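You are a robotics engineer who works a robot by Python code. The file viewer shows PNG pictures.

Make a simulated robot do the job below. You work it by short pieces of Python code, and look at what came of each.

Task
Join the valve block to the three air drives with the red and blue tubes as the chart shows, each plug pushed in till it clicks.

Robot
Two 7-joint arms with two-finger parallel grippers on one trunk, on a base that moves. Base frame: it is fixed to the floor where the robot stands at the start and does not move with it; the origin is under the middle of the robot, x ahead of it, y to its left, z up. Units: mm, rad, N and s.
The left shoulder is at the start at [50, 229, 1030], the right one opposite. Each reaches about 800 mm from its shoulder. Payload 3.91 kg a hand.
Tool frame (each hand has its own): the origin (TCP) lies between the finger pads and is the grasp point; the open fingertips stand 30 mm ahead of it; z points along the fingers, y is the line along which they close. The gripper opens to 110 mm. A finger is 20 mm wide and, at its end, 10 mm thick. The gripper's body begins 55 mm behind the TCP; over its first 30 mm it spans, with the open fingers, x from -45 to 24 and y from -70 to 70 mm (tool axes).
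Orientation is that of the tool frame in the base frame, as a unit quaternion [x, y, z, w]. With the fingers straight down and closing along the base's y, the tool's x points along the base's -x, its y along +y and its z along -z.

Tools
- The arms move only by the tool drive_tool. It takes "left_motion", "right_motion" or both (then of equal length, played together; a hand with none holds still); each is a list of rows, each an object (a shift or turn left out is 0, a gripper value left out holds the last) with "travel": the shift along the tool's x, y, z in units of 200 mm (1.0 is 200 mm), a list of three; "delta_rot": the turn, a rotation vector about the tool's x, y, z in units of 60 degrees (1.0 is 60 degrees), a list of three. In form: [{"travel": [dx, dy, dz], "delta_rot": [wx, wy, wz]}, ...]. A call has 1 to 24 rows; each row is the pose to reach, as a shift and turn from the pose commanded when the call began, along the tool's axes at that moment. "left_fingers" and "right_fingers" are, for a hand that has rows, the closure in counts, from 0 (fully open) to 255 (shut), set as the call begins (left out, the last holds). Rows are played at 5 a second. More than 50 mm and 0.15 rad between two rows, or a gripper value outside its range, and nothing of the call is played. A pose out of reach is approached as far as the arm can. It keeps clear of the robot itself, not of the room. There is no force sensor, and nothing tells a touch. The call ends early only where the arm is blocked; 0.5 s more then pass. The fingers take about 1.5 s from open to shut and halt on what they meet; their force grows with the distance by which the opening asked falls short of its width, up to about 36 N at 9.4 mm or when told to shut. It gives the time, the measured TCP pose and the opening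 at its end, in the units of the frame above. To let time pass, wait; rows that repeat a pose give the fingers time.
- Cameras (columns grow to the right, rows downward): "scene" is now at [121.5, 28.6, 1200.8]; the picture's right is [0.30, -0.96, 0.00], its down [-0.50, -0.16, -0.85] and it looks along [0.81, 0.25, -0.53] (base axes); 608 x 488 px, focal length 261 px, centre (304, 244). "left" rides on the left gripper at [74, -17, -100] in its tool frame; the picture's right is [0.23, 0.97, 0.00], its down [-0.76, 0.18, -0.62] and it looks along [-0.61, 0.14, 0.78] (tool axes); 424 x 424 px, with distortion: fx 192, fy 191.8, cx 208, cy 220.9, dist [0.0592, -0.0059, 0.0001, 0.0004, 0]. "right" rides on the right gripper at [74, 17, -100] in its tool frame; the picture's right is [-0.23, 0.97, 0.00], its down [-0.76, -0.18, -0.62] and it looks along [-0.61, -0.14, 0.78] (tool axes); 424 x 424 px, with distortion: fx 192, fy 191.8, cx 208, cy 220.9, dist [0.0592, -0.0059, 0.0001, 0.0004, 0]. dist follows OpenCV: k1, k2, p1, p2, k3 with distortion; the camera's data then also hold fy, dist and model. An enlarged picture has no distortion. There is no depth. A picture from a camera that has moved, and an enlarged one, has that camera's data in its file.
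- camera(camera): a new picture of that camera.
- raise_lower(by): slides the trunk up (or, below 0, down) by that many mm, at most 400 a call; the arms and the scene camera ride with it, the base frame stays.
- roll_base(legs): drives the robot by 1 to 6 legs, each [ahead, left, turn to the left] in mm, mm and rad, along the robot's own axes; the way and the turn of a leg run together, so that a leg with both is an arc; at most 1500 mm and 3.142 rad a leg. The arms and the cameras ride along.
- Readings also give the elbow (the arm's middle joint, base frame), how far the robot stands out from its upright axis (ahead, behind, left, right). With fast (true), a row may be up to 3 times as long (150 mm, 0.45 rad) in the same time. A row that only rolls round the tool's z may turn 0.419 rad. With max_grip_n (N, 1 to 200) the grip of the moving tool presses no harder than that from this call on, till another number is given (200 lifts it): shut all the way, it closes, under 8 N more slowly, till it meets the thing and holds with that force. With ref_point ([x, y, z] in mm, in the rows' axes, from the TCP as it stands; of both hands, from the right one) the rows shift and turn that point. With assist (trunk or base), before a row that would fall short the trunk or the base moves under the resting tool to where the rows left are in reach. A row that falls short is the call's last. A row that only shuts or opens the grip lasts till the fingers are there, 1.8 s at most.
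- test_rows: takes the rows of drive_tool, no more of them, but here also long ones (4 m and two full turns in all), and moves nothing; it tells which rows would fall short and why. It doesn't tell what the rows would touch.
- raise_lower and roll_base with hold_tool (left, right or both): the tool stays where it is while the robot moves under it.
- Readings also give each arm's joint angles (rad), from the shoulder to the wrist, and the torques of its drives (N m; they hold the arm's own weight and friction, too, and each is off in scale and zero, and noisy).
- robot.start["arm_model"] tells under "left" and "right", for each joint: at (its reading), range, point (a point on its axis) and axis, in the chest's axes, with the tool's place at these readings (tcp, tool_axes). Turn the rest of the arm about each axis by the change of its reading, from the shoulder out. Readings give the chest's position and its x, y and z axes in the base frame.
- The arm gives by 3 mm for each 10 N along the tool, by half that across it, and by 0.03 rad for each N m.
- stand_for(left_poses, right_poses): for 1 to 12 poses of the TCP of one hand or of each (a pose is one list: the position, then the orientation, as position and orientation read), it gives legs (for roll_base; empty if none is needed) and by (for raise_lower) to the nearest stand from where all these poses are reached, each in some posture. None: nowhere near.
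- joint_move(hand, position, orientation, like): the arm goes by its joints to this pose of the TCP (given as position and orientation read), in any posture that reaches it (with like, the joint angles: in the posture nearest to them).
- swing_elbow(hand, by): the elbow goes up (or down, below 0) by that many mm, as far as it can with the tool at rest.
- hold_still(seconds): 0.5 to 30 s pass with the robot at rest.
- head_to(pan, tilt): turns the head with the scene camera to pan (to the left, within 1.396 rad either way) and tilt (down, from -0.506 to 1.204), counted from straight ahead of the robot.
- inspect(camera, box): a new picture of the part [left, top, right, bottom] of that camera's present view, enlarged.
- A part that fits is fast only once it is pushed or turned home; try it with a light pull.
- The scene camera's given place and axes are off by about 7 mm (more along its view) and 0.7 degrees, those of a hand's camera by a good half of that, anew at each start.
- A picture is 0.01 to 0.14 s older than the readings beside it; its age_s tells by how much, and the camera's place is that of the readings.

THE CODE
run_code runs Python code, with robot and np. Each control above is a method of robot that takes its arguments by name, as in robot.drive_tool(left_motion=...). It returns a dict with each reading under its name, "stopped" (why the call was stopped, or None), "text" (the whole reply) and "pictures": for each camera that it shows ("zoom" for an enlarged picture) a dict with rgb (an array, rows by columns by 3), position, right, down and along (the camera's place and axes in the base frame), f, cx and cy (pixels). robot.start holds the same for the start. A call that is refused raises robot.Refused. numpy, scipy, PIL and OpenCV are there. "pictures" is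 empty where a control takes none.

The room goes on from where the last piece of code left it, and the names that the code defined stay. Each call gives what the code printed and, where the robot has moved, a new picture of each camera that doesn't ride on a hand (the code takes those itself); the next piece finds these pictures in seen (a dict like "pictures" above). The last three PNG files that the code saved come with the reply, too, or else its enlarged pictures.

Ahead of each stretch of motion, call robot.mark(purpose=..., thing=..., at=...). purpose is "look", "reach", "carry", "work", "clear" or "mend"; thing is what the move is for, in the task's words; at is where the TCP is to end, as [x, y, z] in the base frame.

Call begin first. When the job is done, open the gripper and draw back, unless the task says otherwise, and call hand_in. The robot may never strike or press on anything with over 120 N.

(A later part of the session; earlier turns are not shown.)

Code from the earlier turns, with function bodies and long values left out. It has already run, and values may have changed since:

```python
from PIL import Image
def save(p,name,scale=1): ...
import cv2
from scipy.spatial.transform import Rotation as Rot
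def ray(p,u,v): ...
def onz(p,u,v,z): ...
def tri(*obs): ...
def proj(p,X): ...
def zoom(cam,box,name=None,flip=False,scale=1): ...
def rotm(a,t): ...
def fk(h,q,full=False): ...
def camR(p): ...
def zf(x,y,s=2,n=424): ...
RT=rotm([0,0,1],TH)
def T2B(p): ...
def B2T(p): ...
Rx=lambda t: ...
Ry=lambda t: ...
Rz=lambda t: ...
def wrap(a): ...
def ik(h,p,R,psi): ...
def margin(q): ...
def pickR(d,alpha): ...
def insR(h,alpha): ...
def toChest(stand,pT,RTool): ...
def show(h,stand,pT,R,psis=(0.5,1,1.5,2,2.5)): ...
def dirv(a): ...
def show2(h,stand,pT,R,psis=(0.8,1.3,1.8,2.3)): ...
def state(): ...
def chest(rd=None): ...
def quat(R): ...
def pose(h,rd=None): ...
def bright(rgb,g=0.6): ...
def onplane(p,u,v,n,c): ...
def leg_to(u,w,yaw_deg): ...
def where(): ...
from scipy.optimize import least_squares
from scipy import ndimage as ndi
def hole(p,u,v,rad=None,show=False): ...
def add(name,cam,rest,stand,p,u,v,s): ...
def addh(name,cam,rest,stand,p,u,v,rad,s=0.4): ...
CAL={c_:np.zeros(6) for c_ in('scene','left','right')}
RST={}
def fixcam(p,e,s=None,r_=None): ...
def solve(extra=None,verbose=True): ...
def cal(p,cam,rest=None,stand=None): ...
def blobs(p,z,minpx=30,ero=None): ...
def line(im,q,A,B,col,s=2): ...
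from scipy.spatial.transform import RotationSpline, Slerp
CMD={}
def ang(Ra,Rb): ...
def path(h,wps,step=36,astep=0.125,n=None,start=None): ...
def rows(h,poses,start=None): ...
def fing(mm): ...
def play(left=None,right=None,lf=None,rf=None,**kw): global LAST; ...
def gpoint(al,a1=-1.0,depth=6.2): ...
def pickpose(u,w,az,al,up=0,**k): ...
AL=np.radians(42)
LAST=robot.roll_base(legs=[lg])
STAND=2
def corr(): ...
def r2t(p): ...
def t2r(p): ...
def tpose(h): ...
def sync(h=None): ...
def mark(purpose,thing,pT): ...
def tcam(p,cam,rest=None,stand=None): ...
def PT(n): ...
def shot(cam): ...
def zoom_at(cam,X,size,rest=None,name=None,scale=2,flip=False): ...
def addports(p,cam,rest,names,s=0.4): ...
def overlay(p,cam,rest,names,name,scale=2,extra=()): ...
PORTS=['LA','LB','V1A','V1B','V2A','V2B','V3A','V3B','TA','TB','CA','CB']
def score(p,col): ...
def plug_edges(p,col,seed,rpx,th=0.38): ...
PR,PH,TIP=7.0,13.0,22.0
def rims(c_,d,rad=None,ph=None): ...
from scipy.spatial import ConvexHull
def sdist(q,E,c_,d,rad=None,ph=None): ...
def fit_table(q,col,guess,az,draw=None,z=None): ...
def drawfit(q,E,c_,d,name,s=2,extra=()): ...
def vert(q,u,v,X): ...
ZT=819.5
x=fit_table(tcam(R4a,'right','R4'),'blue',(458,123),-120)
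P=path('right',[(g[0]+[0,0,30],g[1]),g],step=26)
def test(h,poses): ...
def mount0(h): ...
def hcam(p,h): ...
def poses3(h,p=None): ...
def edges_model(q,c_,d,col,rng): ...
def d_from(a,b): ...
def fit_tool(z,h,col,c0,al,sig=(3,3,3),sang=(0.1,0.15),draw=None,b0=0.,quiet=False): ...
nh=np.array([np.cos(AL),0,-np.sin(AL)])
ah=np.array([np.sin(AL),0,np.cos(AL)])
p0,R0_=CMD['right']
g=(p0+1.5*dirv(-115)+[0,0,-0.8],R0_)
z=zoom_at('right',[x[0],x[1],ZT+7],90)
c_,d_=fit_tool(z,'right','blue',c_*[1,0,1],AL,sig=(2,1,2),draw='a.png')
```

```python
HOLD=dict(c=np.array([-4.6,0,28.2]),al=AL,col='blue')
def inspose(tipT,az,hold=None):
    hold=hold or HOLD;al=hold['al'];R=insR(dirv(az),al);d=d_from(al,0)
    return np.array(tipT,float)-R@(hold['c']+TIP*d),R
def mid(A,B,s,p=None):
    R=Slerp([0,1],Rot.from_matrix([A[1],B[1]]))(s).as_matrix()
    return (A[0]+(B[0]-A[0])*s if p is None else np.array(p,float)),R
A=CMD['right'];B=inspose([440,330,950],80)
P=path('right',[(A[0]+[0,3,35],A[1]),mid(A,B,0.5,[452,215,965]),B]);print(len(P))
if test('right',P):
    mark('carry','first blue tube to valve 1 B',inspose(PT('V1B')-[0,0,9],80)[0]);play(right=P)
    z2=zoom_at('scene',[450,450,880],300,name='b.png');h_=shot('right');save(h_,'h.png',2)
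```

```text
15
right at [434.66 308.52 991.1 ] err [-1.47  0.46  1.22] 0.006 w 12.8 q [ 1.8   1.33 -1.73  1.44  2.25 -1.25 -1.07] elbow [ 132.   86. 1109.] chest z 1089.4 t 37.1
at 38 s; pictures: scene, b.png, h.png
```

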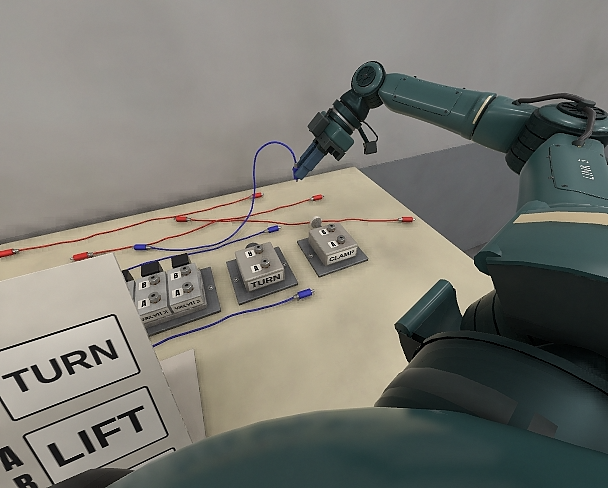

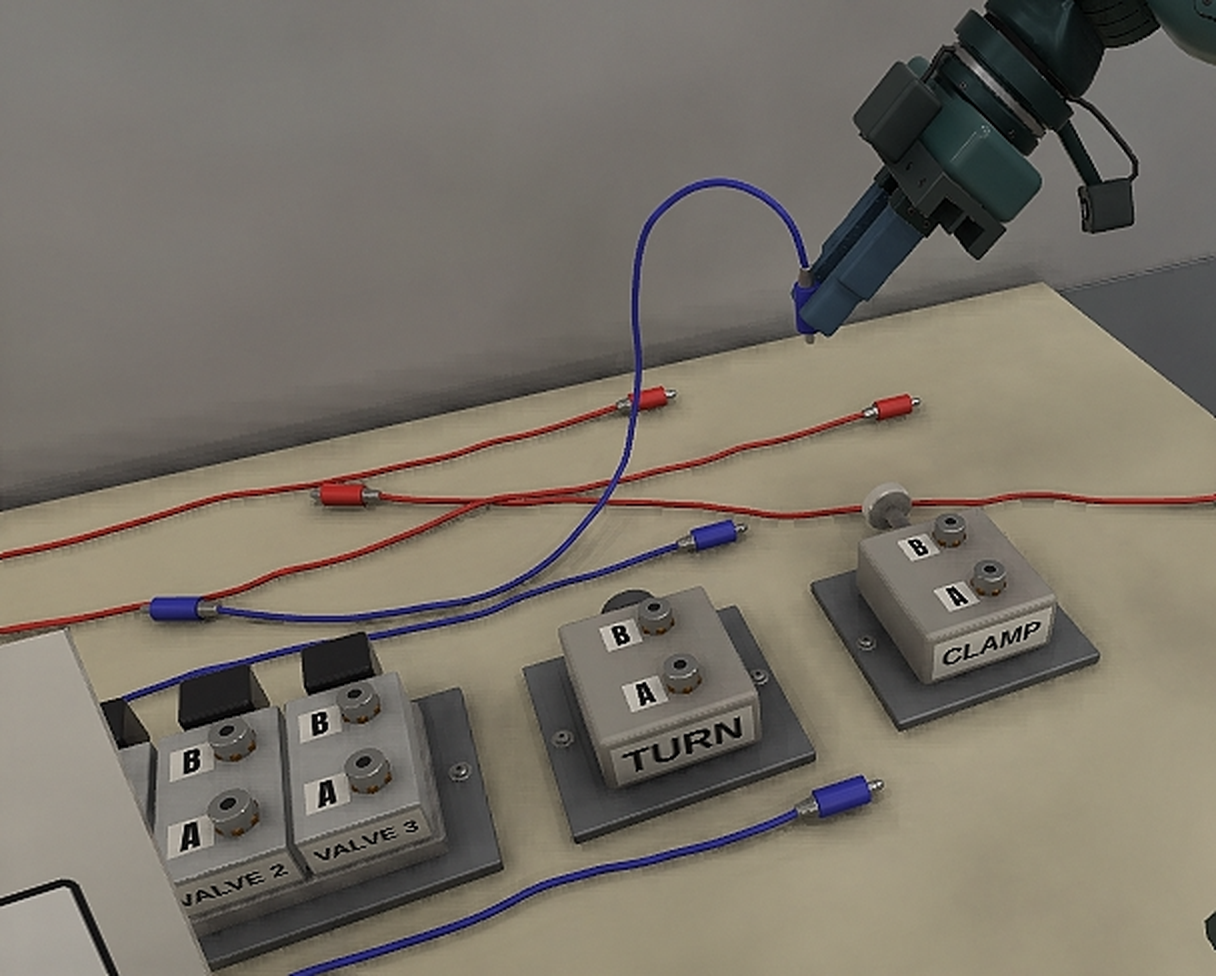

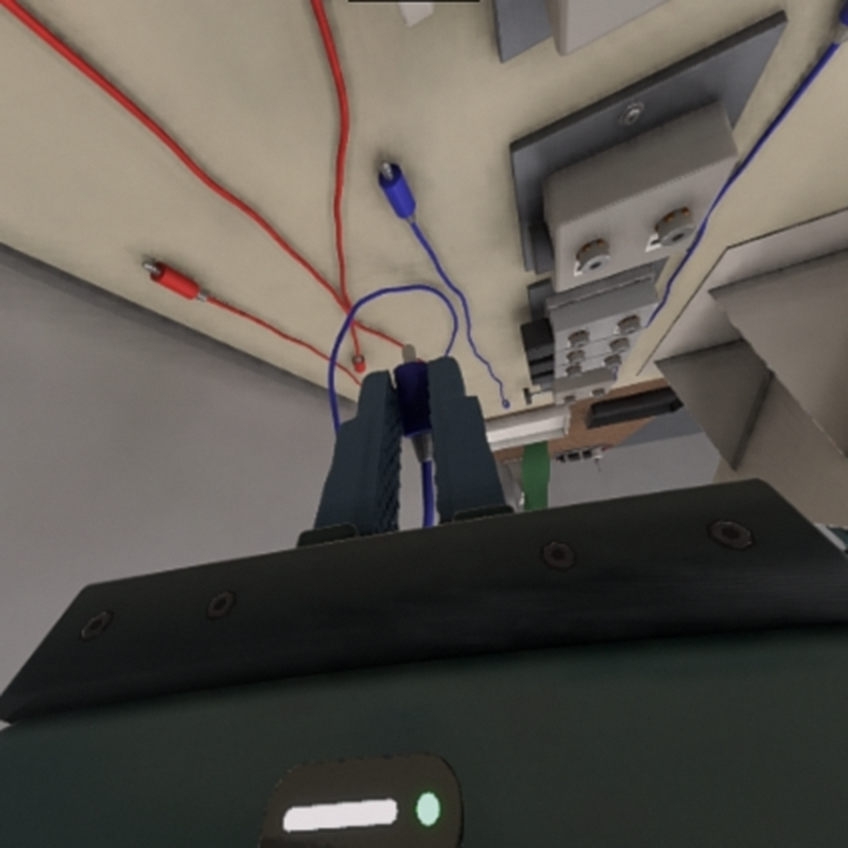

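```python
BOX={'right':[170,160,242,232]}
def inhand(h,hold,z=None,draw='a.png',tip=None,sig=(0.8,0.6,0.8),sal=0.03):
    z=z or zoom(h,BOX[h]);q=hcam(z,h);col=hold['col'];c0=np.array(hold['c'],float);al=hold['al'];s=1 if h=='right' else -1
    x=np.array([*c0,al,hold.get('b',0.)])
    for rng in(12,7,4,3):
        d=d_from(*x[3:]);E=edges_model(q,x[:3],d,col,rng)
        # drop what the near finger or the ferrule hides
        a,b=proj(q,[[10,s*(LAST[h+'_width']/2-.9),30],[10,s*(LAST[h+'_width']/2-.9),-10]]);n=np.array([b[1]-a[1],a[0]-b[0]]);n/=np.linalg.norm(n);n*=np.sign((proj(q,x[:3]+TIP*d)-a)@n)
        keep=(E-a)@n>3
        f0,f1=proj(q,[x[:3]-13*d,x[:3]+13*d]);t=(f1-f0)/np.linalg.norm(f1-f0);rp=PR*q['f']/np.linalg.norm(x[:3]-q['position'])
        lon=(E-f0)@t;lat=np.abs((E-f0)@[t[1],-t[0]]);keep&=~((lon<rp*.3)&(lat<rp*.85));E=E[keep]
        def f(y):
            dd=d_from(*y[3:]);e=sdist(q,E,y[:3],dd)/0.7
            o=[e/(1+e*e)**0.35*0.3,(y[:3]-c0*[1,0,1])/sig,(y[3:]-[al,0])/[sal,0.05]]
            if tip is not None: o.append((proj(q,y[:3]+(TIP-2.5)*dd)-tip)/0.7)
            return np.concatenate(o)
        x=least_squares(f,x,x_scale=[1,1,1,.05,.05]).x
    d=d_from(*x[3:]);e=sdist(q,E,x[:3],d);al=x[3]
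    print('in hand c',x[:3],'lean %.1f side %.1f'%tuple(np.degrees(x[3:])),'tip',x[:3]+TIP*d,'n',len(E),'med %.2f'%np.median(np.abs(e)),'depth %.1f a1 %.1f'%((x[:3]-[-10,0,30])@[np.cos(al),0,-np.sin(al)],-(x[:3]-[-10,0,30])@[np.sin(al),0,np.cos(al)]))
    if draw:
        qq=dict(q);qq['rgb']=bright(q['rgb']);im=drawfit(qq,E,x[:3],d,None);cc=x[:3]+(TIP-2.5)*d
        cv2.circle(im,tuple(int(round(v)) for v in proj(q,cc)*2),int(round(2*2.5*q['f']/np.linalg.norm(cc-q['position']))),(255,0,0),1);Image.fromarray(im).save(draw)
    return dict(hold,c=x[:3],al=x[3],b=x[4],d=d,tip=x[:3]+TIP*d)
H2=inhand('right',HOLD)
```

```text
in hand c [-4.43 -0.31 28.04] lean 42.3 side -0.4 tip [10.38 -0.45 44.3 ] n 67 med 0.34 depth 5.4 a1 -2.3
at 38 s; pictures: a.png
```

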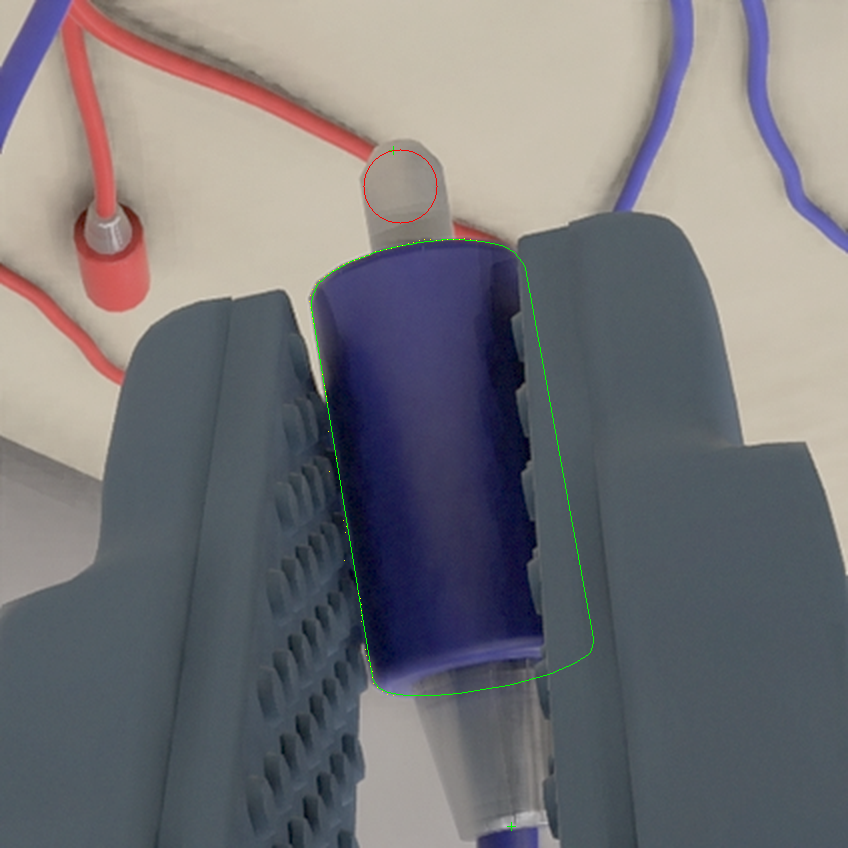

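```python
TIP=22.7;HOLD=H2
def best(h):
    P=poses3(h);return np.mean([p for p,_ in P],0),Rot.from_matrix([R for _,R in P]).mean().as_matrix()
def scenecheck(h,hold,name='b.png',size=50,ports=()):
    p,R=best(h);c_=p+R@hold['c'];d=R@hold['d']
    z=zoom_at('scene',c_+8*d,size);q=tcam(z,'scene');q['rgb']=bright(q['rgb'],.75);drawfit(q,[],c_,d,name,extra=[PT(n) for n in ports]);return z
def inspose(tipT,az,hold=None):
    hold=hold or HOLD;al=hold['al'];R=insR(dirv(az),al);d=hold['d']
    v=np.cross(R@d,[0,0,-1.]);R=Rot.from_rotvec(v).as_matrix()@R
    return np.array(tipT,float)-R@(hold['c']+TIP*d),R
scenecheck('right',HOLD)
V=PT('V1B')
P=path('right',[inspose([440,600,965],80),inspose([425,765,955],80),inspose([375,740,930],86),inspose(V+[0,0,15],90)]);print(len(P),test('right',P))
```

```text
17 True
at 38 s; pictures: scene, b.png
```

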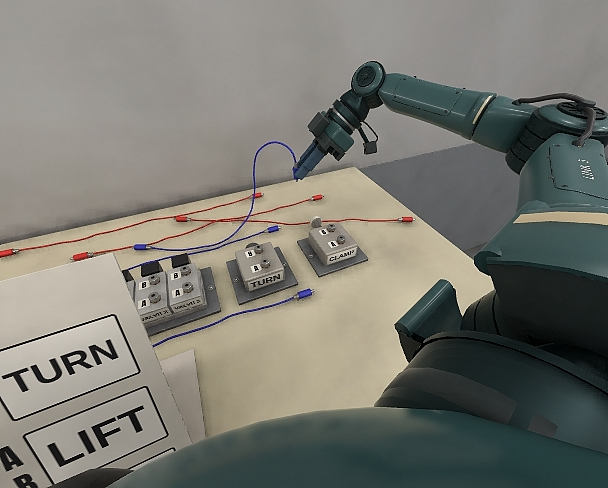

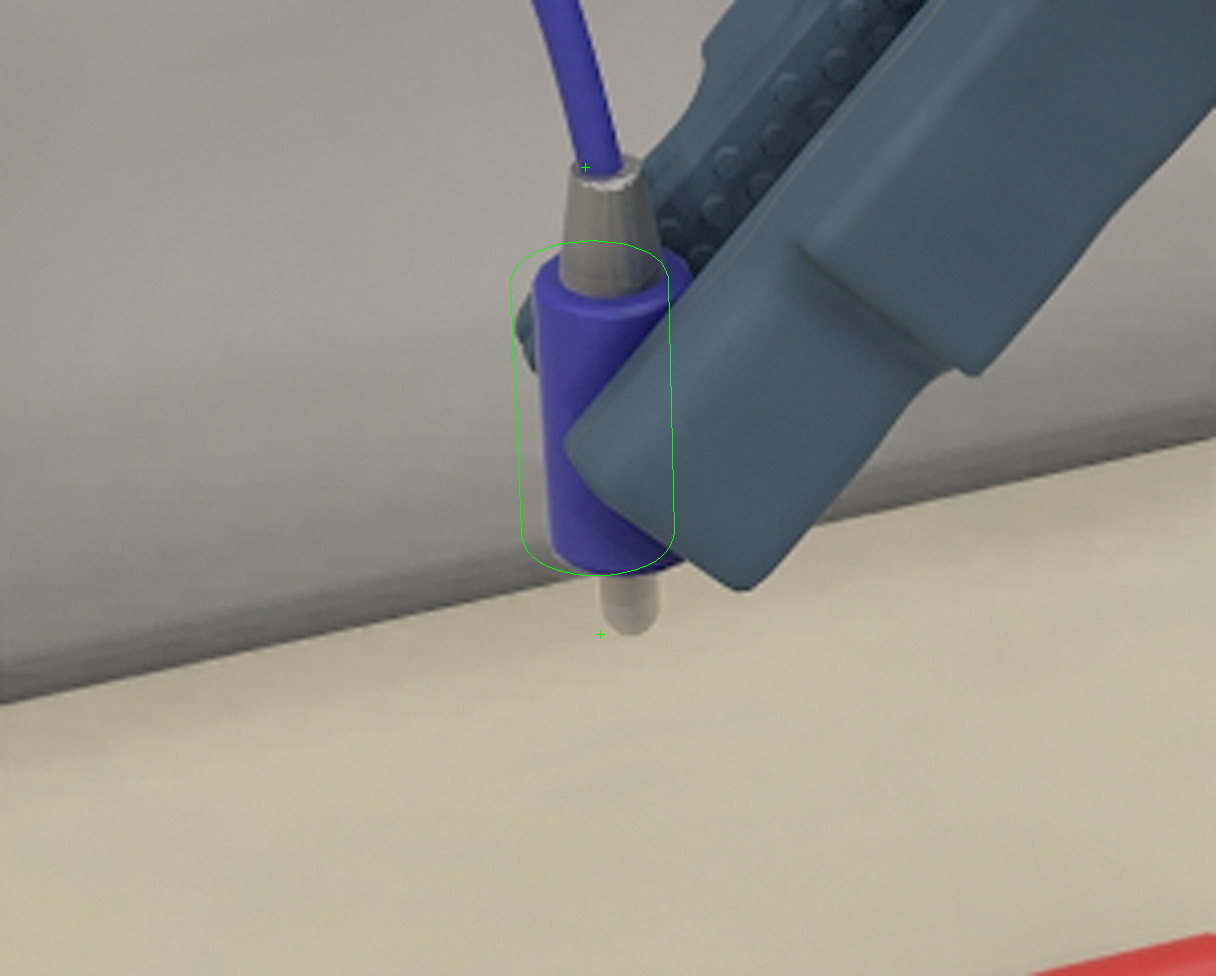

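```python
def scenecheck(h,hold,name='b.png',size=50,ports=(),rest=None):
    p,R=best(h);c_=p+R@hold['c'];d=R@hold['d'];wd=LAST[h+'_width']/2
    z=zoom_at('scene',c_+8*d,size);q=tcam(z,'scene',rest);q['rgb']=bright(q['rgb'],.75);im=drawfit(q,[],c_,d,None,extra=[PT(n) for n in ports])
    for yy in(wd,wd+10,-wd,-wd-10):
        C=[p+R@[x_,yy,z_] for x_,z_ in((10,10),(10,30),(-10,30),(-10,10))]
        for a_,b_ in zip(C,C[1:]): line(im,q,a_,b_,(255,255,0) if abs(yy)>wd+1 else (255,0,0))
    Image.fromarray(im).save(name);return z
S5b=zoom_at('scene',(PT('TB')+PT('CA'))/2,140);S5a=zoom_at('scene',PT('V3B')+[-20,20,0],110)
addports(S5a,'scene','S5',['V2A','V2B','V3A','V3B']);addports(S5b,'scene','S5',['TA','TB','CA','CB'])
R5a=zoom_at('right',(PT('TB')+PT('TA'))/2+[0,20,0],110);R5b=zoom_at('right',PT('V2B')+[-20,0,0],72)
overlay(R5a,'right','R5',PORTS+['sTR','pTbr','pTfr'],'a.png');overlay(R5b,'right','R5',PORTS,'c.png')
z=scenecheck('right',HOLD)
for a,b in poses3('right'): print(a-CMD['right'][0],Rot.from_matrix(CMD['right'][1].T@b).as_rotvec()*1000)
```

```text
V2A S5 0.3 -0.3 r9.4 | V2B S5 0.4 -0.4 r8.5 | V3A S5 0.4 -0.4 r9.0 | V3B S5 0.3 -0.3 r8.2 | TA S5 0.2 -0.3 r6.1 | TB S5 0.1 -0.2 r5.6 | CA S5 0.2 -0.2 r5.2 | CB S5 0.2 -0.2 r4.8 | [-0.05  1.5   0.38] [ 4.74 -0.04  3.6 ]
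[-1.47  0.46  1.22] [ 4.28 -3.62  0.9 ]
[-0.24 -0.27  0.4 ] [ 3.01 -0.91  1.02]
at 38 s; pictures: a.png, c.png, b.png
```

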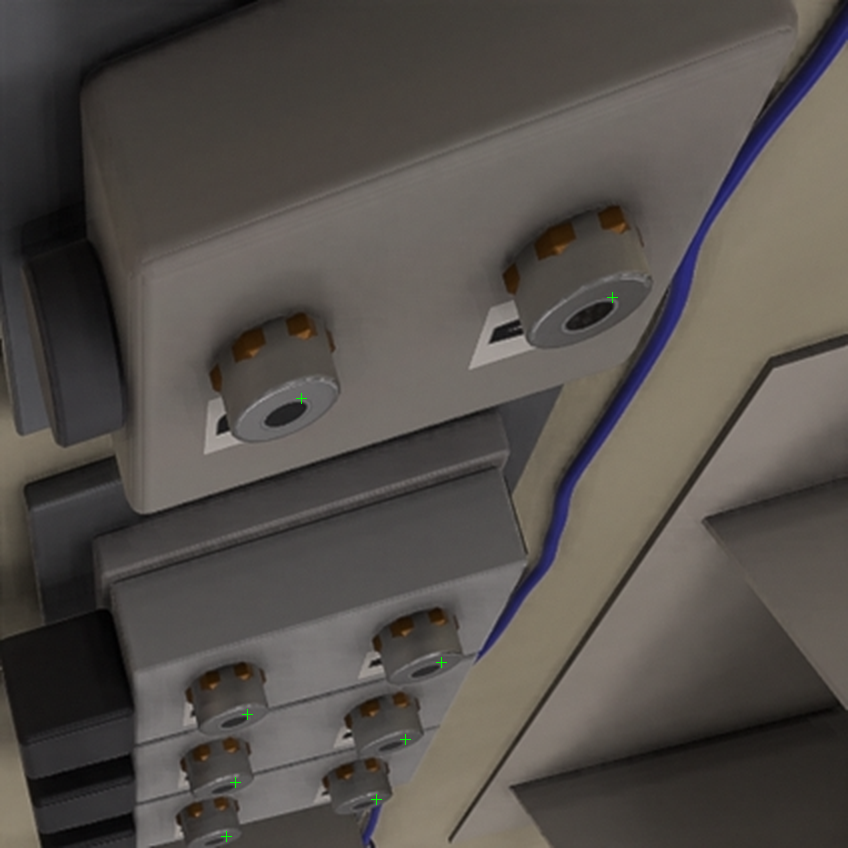

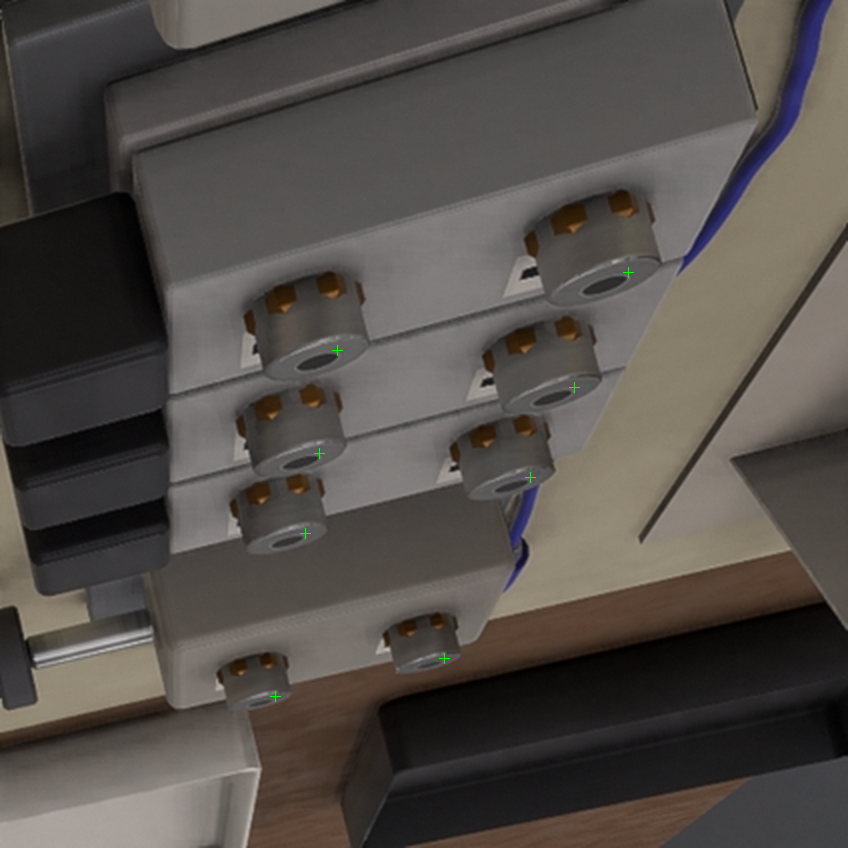

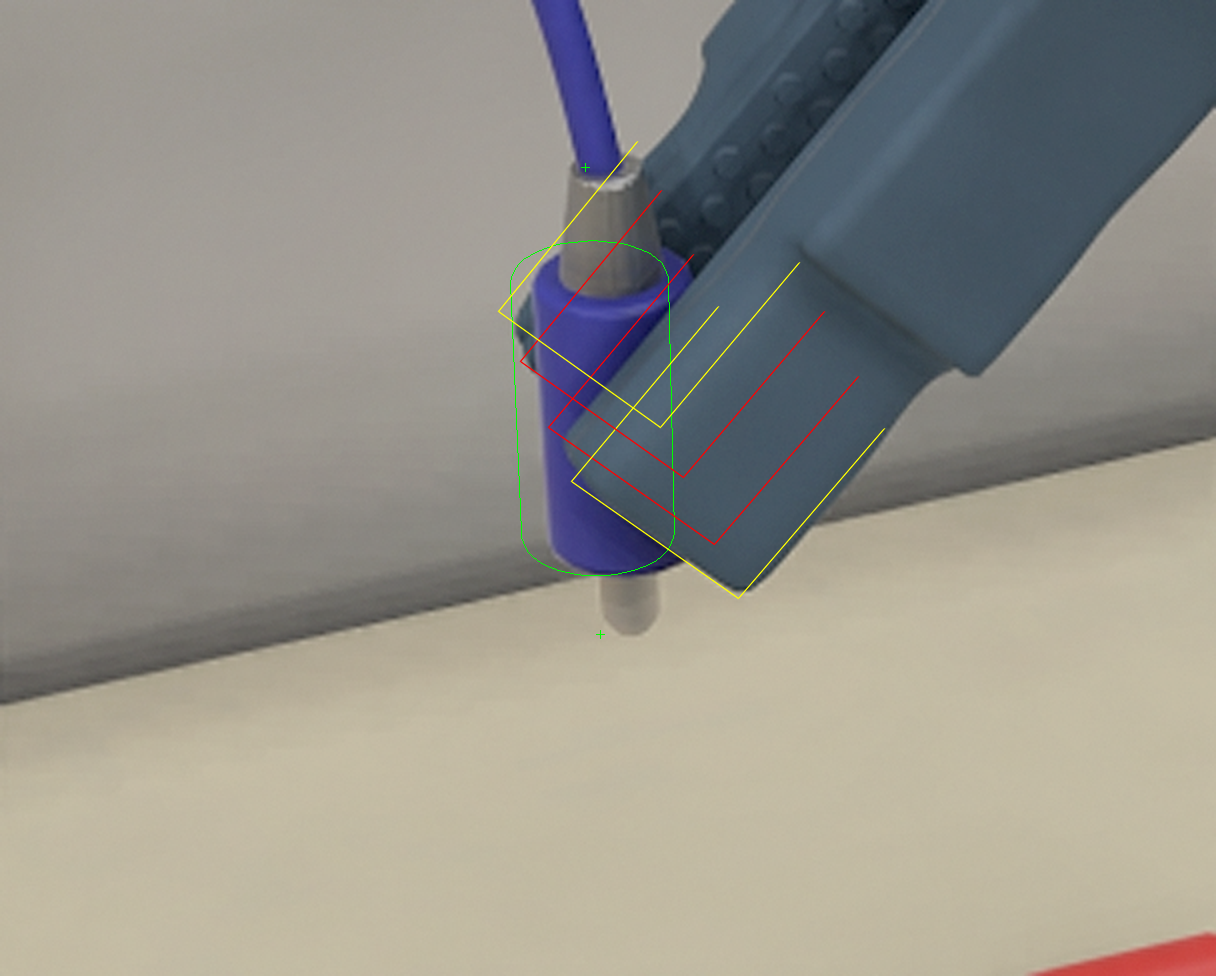

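```python
def hole_e(p,u,v,rx):
    """dark ellipse centroid; rx = long half axis in px"""
    g=p['rgb'].astype(float).mean(2);R_=int(rx*1.6+3);x0=max(int(u)-R_,0);y0=max(int(v)-R_,0)
    s=g[y0:int(v)+R_+1,x0:int(u)+R_+1];yy,xx=np.mgrid[:s.shape[0],:s.shape[1]];xx=xx+x0+.5;yy=yy+y0+.5
    ss=ndi.gaussian_filter(s,0.6);d=np.hypot(xx-u,yy-v);i=np.unravel_index(np.argmin(np.where(d<max(rx*.3,1.5),ss,999)),s.shape)
    lo=np.median(ss[np.hypot(xx-xx[i],yy-yy[i])<max(rx*.25,1.2)]);hi=np.percentile(ss[d<rx*1.3],75)
    for k in range(2):
        lab,_=ndi.label(ss<(lo+hi)/2);m=ndi.binary_fill_holes(lab==lab[i]);ring=ndi.binary_dilation(m,iterations=3)&~ndi.binary_dilation(m,iterations=1);hi=np.median(ss[ring]);lo=np.median(ss[m])
    w_=np.clip((hi-s)/(hi-lo)*2-.5,0,1)*ndi.binary_dilation(m);w_[ndi.binary_erosion(m)]=1
    cx,cy=(xx*w_).sum()/w_.sum(),(yy*w_).sum()/w_.sum();C=np.cov(np.stack([xx.ravel(),yy.ravel()]),aweights=w_.ravel(),bias=True)
    return float(cx),float(cy),2*np.sqrt(np.linalg.eigvalsh(C))[::-1]
for p,lst in((R5a,dict(TB=(286,414,12),TA=(589,316,12))),(R5b,dict(V3B=(318,362,11),V3A=(605,285,11),V2B=(302,463,10),V2A=(553,398,10),V1B=(289,542,8),V1A=(511,486,8),LB=(261,703,6),LA=(429,664,6)))):
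    for n,(x_,y_,rx) in lst.items():
        a,b,ax=hole_e(p,x_/2,y_/2,rx);print(n,'%.1f %.1f'%(a-x_/2,b-y_/2),ax,end=' | ')
        if np.hypot(a-x_/2,b-y_/2)>1.5: a,b=x_/2,y_/2
        add(n,'right','R5',2,p,a,b,0.5)
zt=zoom('right',BOX['right']);add('ball5','right','R5',2,zt,402/2,181/2,1.0);add('ball5','scene','S5',2,z,630/2,606/2,1.0)
solve()
for n in PORTS+['ball5','b2tip','pCfl']: print(n,PT(n),end=' ')
print(RST['R5'][:3],RST['R5'][3:]*1000,RST['R4'][:3],RST['R3'][:3])
```

```text
TB -0.1 0.2 [11.33  4.65] | TA 0.5 -0.0 [13.22  4.42] | V3B -0.2 -0.0 [10.33  2.94] | V3A -0.1 0.2 [11.31  2.94] | V2B -0.4 -0.2 [9.03 2.28] | V2A -0.2 0.1 [9.91 2.28] | V1B -0.8 -0.1 [8.15 1.81] | V1A 0.5 0.2 [8.61 1.87] | LB 0.1 0.0 [5.62 1.03] | LA 0.1 0.5 [5.52 1.01] | 
rms 0.3486024300824149 bad []
scene [-3.89 -2.69 -4.22] [0.25 0.13 0.59]
left [ 1.75 -1.64 -6.15] [ 0.16 -0.   -0.01]
right [-0.8 -0.2  4.4] [0.29 0.26 0.37]
{0: [1.6, -0.0, -1.1], 1: [-0.0, 0.0, -0.0], 2: [-1.0, -0.7, 1.3]}
LA [302.2  872.56 879.17] LB [345.93 872.59 879.17] V1A [302.07 708.71 879.05] V1B [346.02 709.01 879.03] V2A [302.1  653.99 879.04] V2B [346.   654.06 879.05] V3A [302.13 599.   879.06] V3B [346.01 599.05 879.02] TA [302.19 454.14 879.19] TB [346.1  454.23 879.17] CA [302.28 284.49 879.16] CB [346.24 284.56 879.17] ball5 [438.9  328.36 954.04] b2tip [445.84 106.08 827.9 ] pCfl [264.78 353.86 828.36] [-0.48 -0.28  0.13] [-0.22 -0.07  0.71] [ 0.18 -0.08 -0.01] [ 0.37  0.11 -0.42]
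at 38 s; pictures: 094_zoom.png
```

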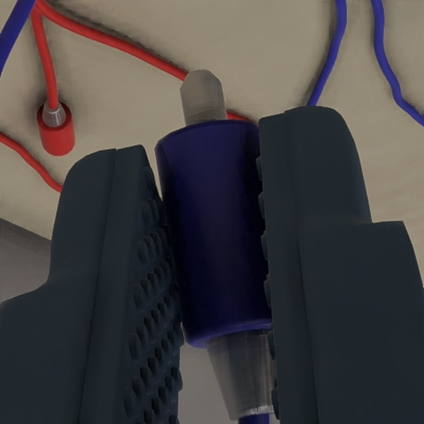

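```python
ZT=820.9
def toolpose_from(q,h):
    """tool pose (table frame) that belongs to the calibrated camera q"""
    m=hcam(q,h);R=camR(q)@camR(m).T;return q['position']-R@m['position'],R
p,R=toolpose_from(tcam(zt,'right','R5'),'right');ball=R.T@(PT('ball5')-p);print('ball in tool',ball,'tool',p,best('right')[0],CMD['right'][0])
H2=inhand('right',dict(HOLD,c=np.array([-3.7,0,26.7])),z=zt,tip=np.array([201,90.5]),sig=(3,3,3));print('model ball',H2['c']+(TIP-2.9)*H2['d'])
H3=inhand('right',dict(HOLD,c=ball-(TIP-2.9)*d_from(AL,0)),z=zt,tip=np.array([201,90.5]),sig=(.4,1,.4),draw=None)
```

```text
ball in tool [ 9.59 -0.72 40.25] tool [434.63 309.01 990.37] [434.68 308.28 990.54] [436.13 308.05 989.88]
in hand c [-3.83 -0.78 25.73] lean 40.5 side -0.1 tip [10.9  -0.84 43.  ] n 70 med 0.45 depth 7.5 a1 -0.8
model ball [ 9.02 -0.83 40.8 ]
in hand c [-3.71 -0.74 25.49] lean 40.4 side -0.2 tip [11.   -0.81 42.78] n 71 med 0.46 depth 7.7 a1 -0.6
at 38 s; pictures: a.png
```

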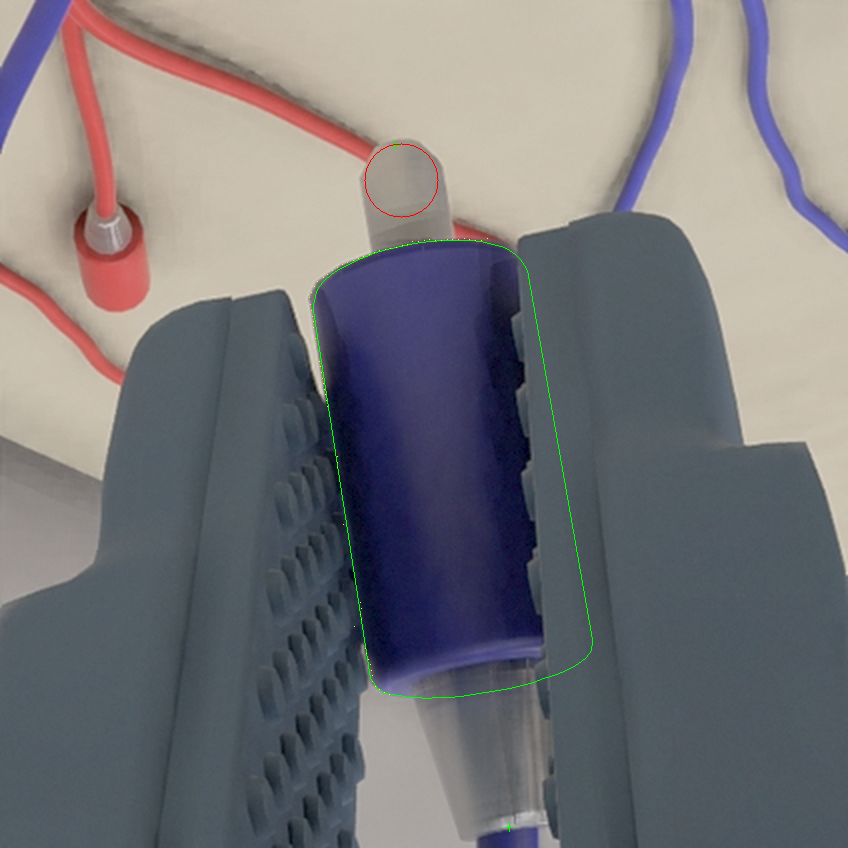

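```python
d_=d_from(AL,0);HOLD=dict(col='blue',al=AL,b=0.,d=d_,c=np.array([9.45,-0.75,40.4])-(TIP-2.9)*d_)
CMD['right']=(CMD['right'][0]*.6+best('right')[0]*.4,CMD['right'][1])
V=PT('V1B')
P=path('right',[inspose([440,600,965],80),inspose([425,765,955],80),inspose([375,740,930],86),inspose(V+[0,0,12],90)])
mark('carry','first blue tube to valve 1 B',inspose(V-[0,0,9],90)[0]);play(right=P)
h_=shot('right');overlay(h_,'right',None,PORTS,'h.png')
z2=zoom_at('scene',[450,620,900],300,name='b.png')
R6a=zoom('right',[165,130,255,220]);overlay(R6a,'right',None,PORTS,'a.png')
```

```text
right at [343.76 688.74 931.  ] err [-1.51 -0.25  0.72] 0.003 w 12.8 q [ 1.77  0.54 -1.9   1.62  2.   -0.64 -0.4 ] elbow [ 259.  284. 1138.] chest z 1089.7 t 41.5
at 42 s; pictures: scene, h.png, b.png, a.png
```

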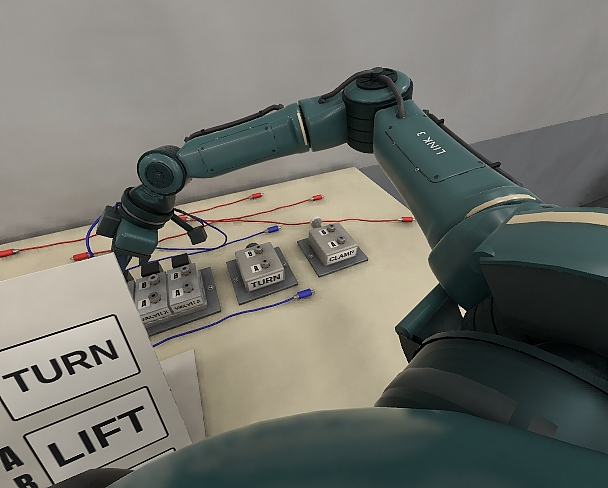

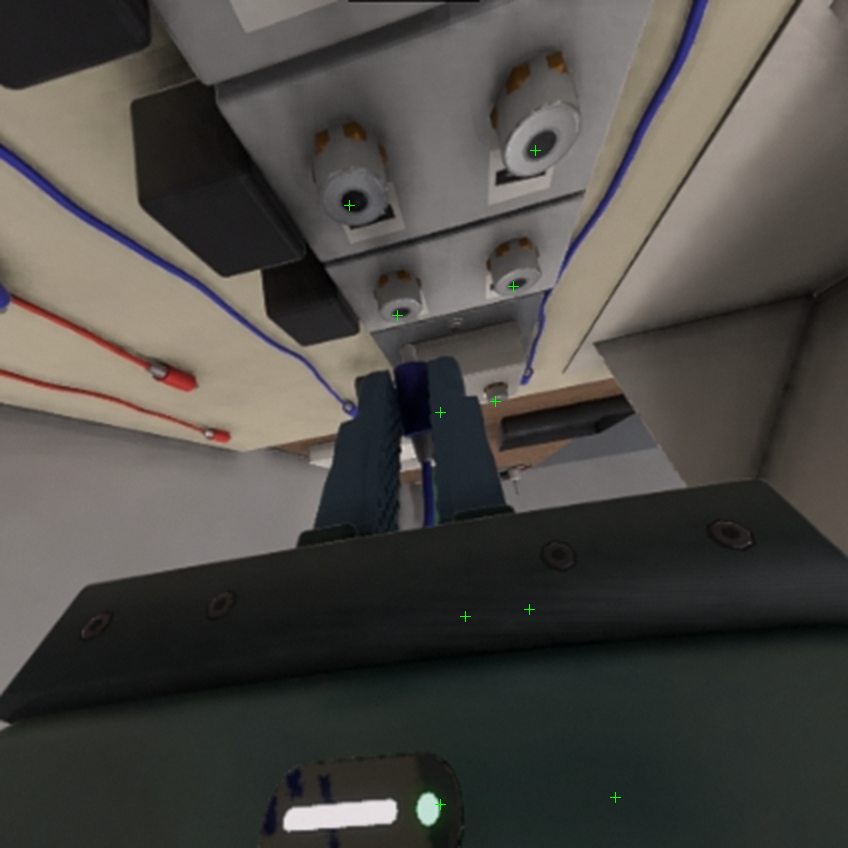

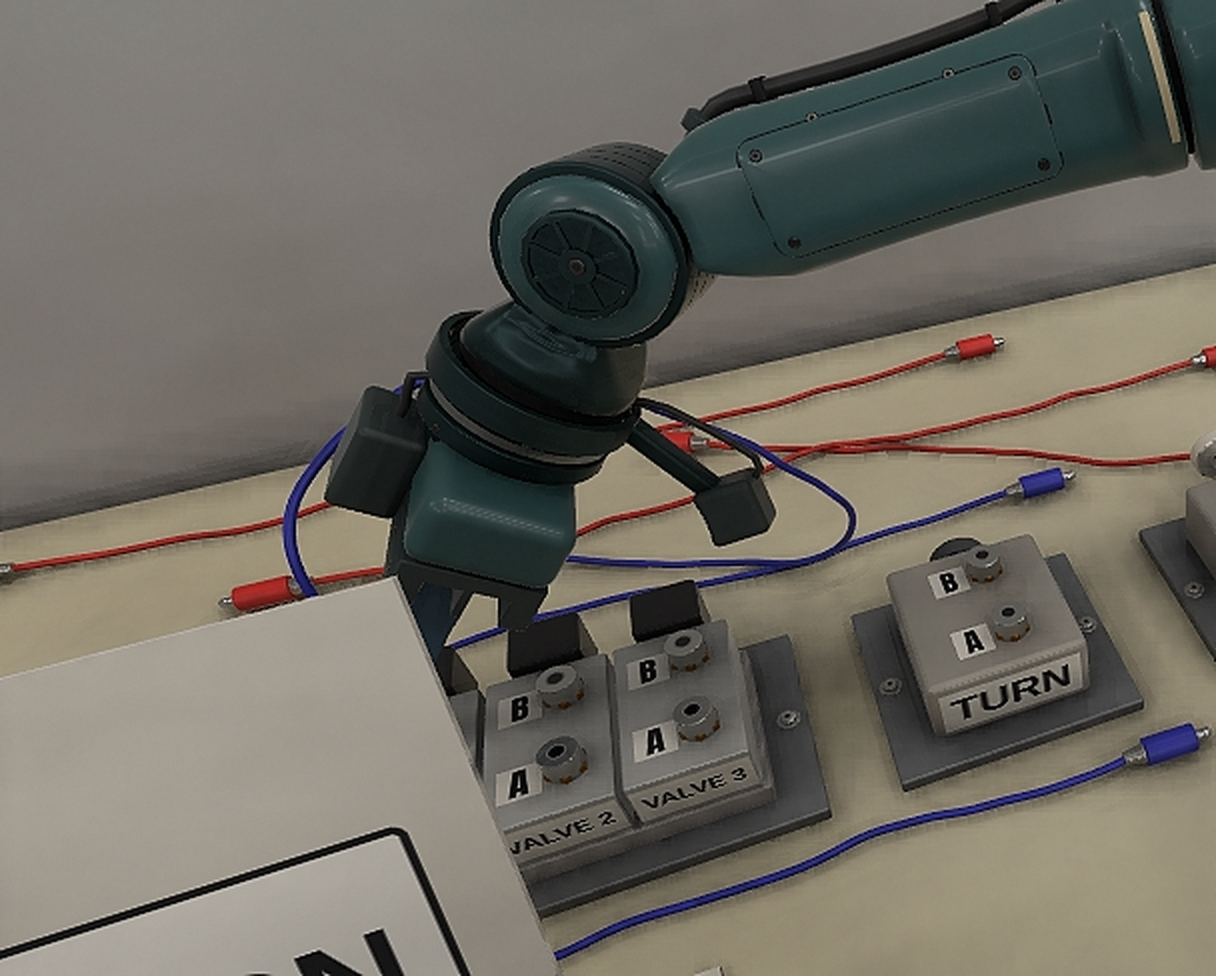

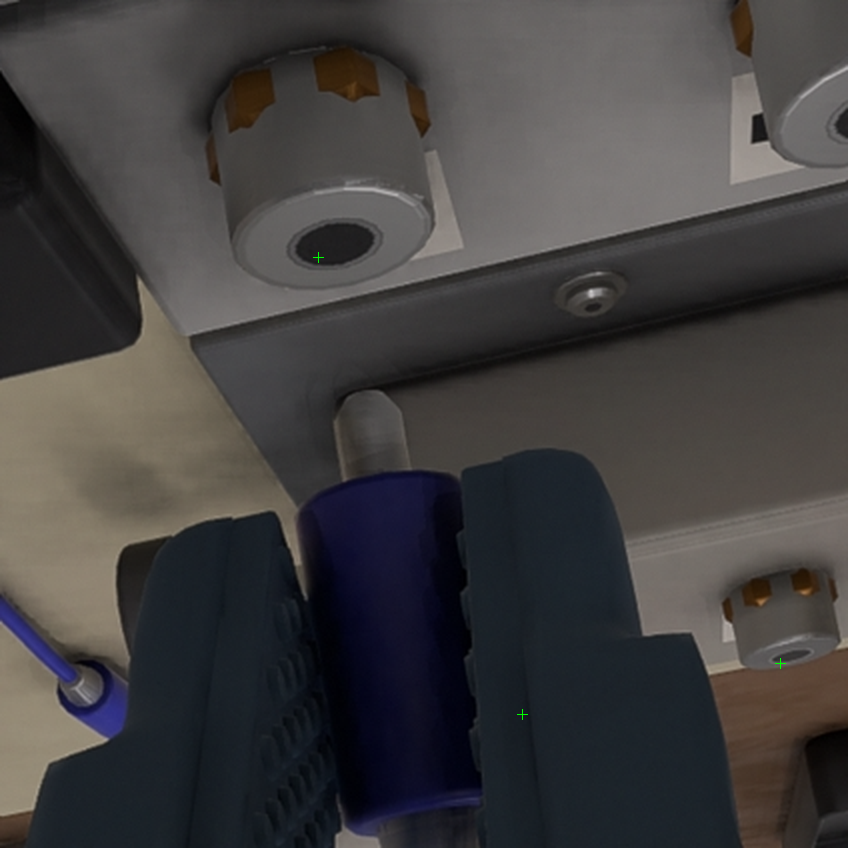

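```python
NREST=[5]
def camfrom(p,R,h,z):
    m=hcam(z,h);q=dict(z);Rc=R@camR(m);q.update(position=p+R@m['position'],right=Rc[:,0],down=Rc[:,1],along=Rc[:,2]);return q
def locate(h,names,keep=True,name='a.png',guess=None):
    """tool pose in the table frame from the port holes"""
    p0,R0_=best(h);NREST[0]+=1;rest='%s%d'%(h[0].upper(),NREST[0]);ob=[];tiles=[];p,R=(guess or (p0,R0_));full=shot(h)
    for n in names:
        X=PT(n);u,v=proj(camfrom(p,R,h,full),X)
        if not(8<u<416 and 8<v<416): print(n,'out of view');continue
        l,t=np.clip(u-36,0,352),np.clip(v-36,0,352);z=zoom(h,[l,t,l+72,t+72]);q=camfrom(p,R,h,z);u,v=proj(q,X);rx=3.1*q['f']/((X-q['position'])@q['along'])
        g=ndi.gaussian_filter(z['rgb'].astype(float).mean(2),rx*.16);g2=ndi.gaussian_filter(z['rgb'].astype(float).mean(2),rx*.7)
        yy,xx=np.mgrid[:424,:424];sc=np.where(np.hypot(xx-u,yy-v)<rx*(0.8 if ob else 0.9),g-g2,999);i=np.unravel_index(np.argmin(sc),sc.shape)
        a,b,ax=hole_e(z,i[1]+.5,i[0]+.5,rx);a,b,ax=hole_e(z,a,b,rx)
        cr=proj(q,[X+3.1*dirv(t_) for t_ in range(0,360,10)]);ex=np.sqrt(2*np.linalg.eigvalsh(np.cov(cr.T,bias=True)))[::-1]
        good=abs(ax[0]/ex[0]-1)<.12 and abs(ax[1]-ex[1])<max(.15*ex[1],1.0)
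        im=np.ascontiguousarray(bright(z['rgb']));cv2.drawMarker(im,(int(a),int(b)),(0,255,0) if good else (255,0,0),cv2.MARKER_CROSS,7,1);cv2.putText(im,n,(5,20),0,.7,(255,255,0),2);tiles.append(im)
        if not good: print(n,'rejected',ax,ex);continue
        ob.append((n,z,a,b))
        def f(x):
            pp=p0+x[:3];RR=Rot.from_rotvec(x[3:]).as_matrix()@R0_
            return np.concatenate([(proj(camfrom(pp,RR,h,z_),PT(n_))-[a_,b_])/np.hypot(0.4,0.08*z_['f']/np.linalg.norm(PT(n_)-pp-RR@[74,0,-100])) for n_,z_,a_,b_ in ob]+[x[:3]/0.8,x[3:]/0.002])
        s=least_squares(f,np.zeros(6),x_scale=[1,1,1,.003,.003,.003]);p=p0+s.x[:3];R=Rot.from_rotvec(s.x[3:]).as_matrix()@R0_
    if ob:
        print('shift',s.x[:3],s.x[3:]*1000,'res',s.fun[:-6].round(1))
        if keep:
            for n,z,a,b in ob: add(n,h,rest,STAND,z,a,b,0.6)
    if name and tiles:
        while len(tiles)%3: tiles.append(tiles[0]*0)
        Image.fromarray(np.vstack([np.hstack(tiles[i:i+3]) for i in range(0,len(tiles),3)])).save(name)
    return p,R
p,R=locate('right',['V1B','V1A','V2B','V2A','LA'])
print('tip-port',p+R@(HOLD['c']+TIP*HOLD['d'])-PT('V1B'),'axis',R@HOLD['d'])
zt=zoom('right',BOX['right']);q=hcam(zt,'right');q['rgb']=bright(q['rgb']);drawfit(q,[],HOLD['c'],HOLD['d'],'b.png')
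```

```text
shift [0.76 1.35 0.1 ] [ 0.97 -0.24 -1.47] res [-0.1  0.3  0.5 -0.5  0.2 -0.3 -0.4  0.3 -0.3  0.2]
tip-port [-0.12  1.59 12.37] axis [ 0. -0. -1.]
at 42 s; pictures: a.png, b.png
```

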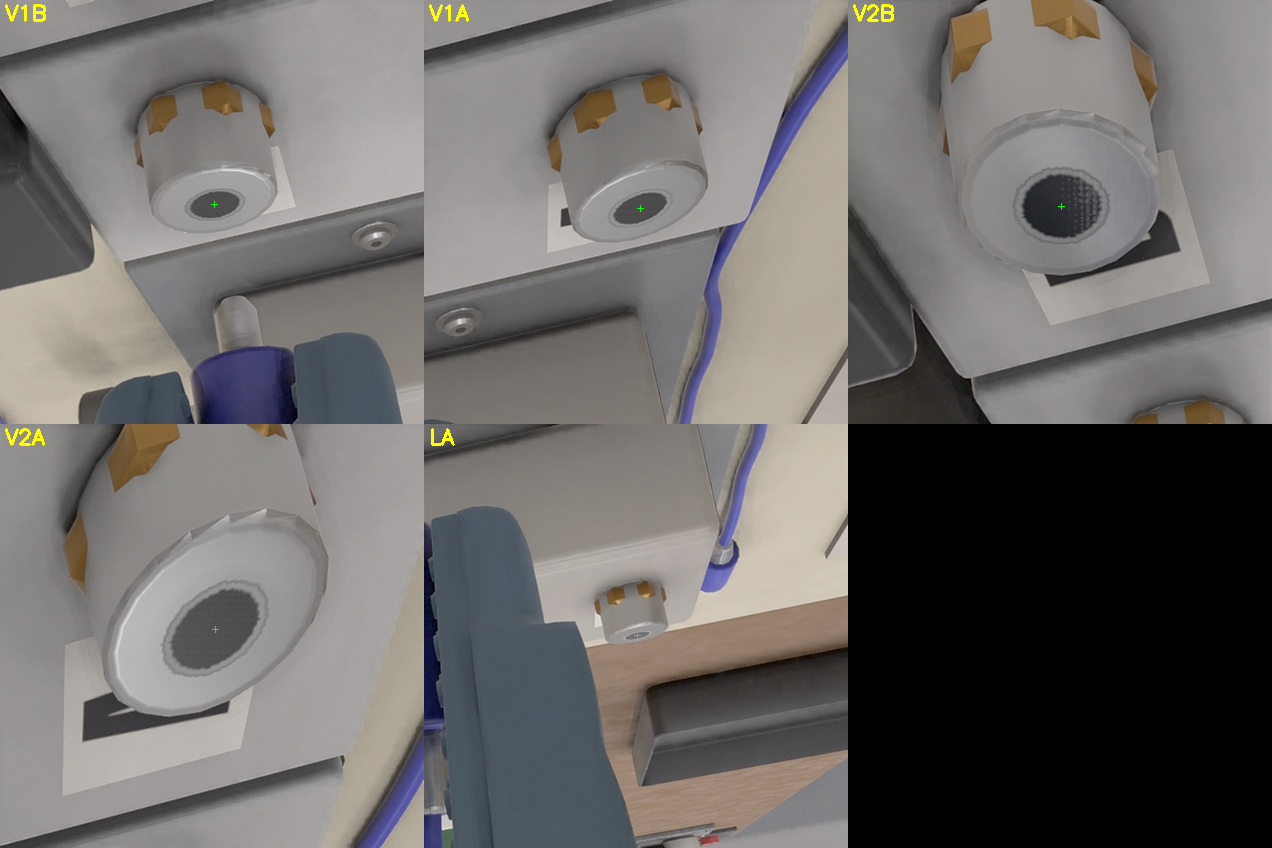

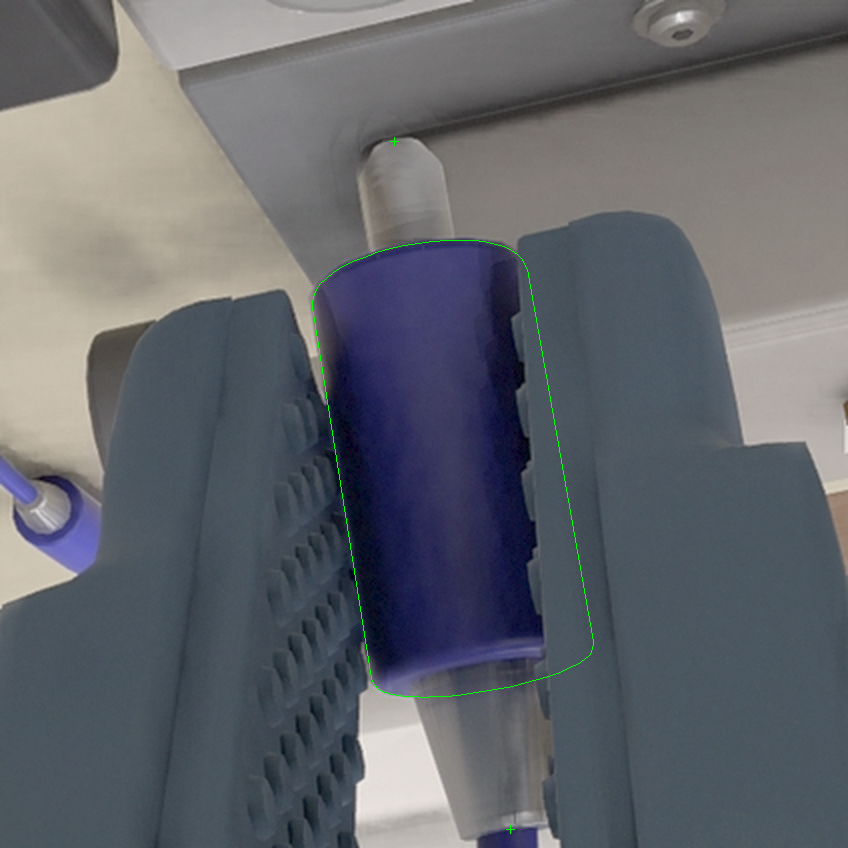

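```python
def tipoff(p,R,port,hold=None):
    hold=hold or HOLD;return p+R@(hold['c']+TIP*hold['d'])-PT(port)
def rel(h,*ds): return [(CMD[h][0]+np.array(d,float),CMD[h][1]) for d in ds]
o=tipoff(p,R,'V1B')
mark('work','plug of the blue tube into valve 1 B',inspose(V-[0,0,9],90)[0])
play(right=rel('right',[-o[0],-o[1],-o[2]+5],[-o[0],-o[1],-o[2]+1],[-o[0],-o[1],-o[2]-2]))
print(LAST['right_joint torques'])
p,R=locate('right',['V1A','V2B','V2A','LA'],name=None,guess=(p-o-[0,0,2],R));print(tipoff(p,R,'V1B'))
def look(h,hold=None,name='b.png',port=None,pR=None):
    hold=hold or HOLD
    z=zoom(h,[168,150,240,222] if h=='right' else [176,150,248,222]);q=hcam(z,h);q['rgb']=bright(q['rgb'])
    ex=[]
    if port: ex=[pR[1].T@(PT(port)-pR[0])]
    drawfit(q,[],hold['c'],hold['d'],name,extra=ex);return z
look('right',port='V1B',pR=(p,R));
```

```text
right at [344.18 688.9  917.9 ] err [-1.21  1.49  1.99] 0.005 w 12.8 q [ 1.74  0.54 -1.91  1.62  1.98 -0.61 -0.4 ] elbow [ 259.  283. 1131.] chest z 1089.7 t 42.6
[13.3, -0.6, 7.3, 0.44, 0.04, 0.17, 0.06]
shift [ 0.92  0.52 -0.28] [-1.4  -0.55 -1.64] res [ 0.6 -0.4 -0.1  0.1 -0.2  0.2 -0.5 -0. ]
[ 0.05  0.47 -0.76]
at 43 s; pictures: scene, b.png
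```

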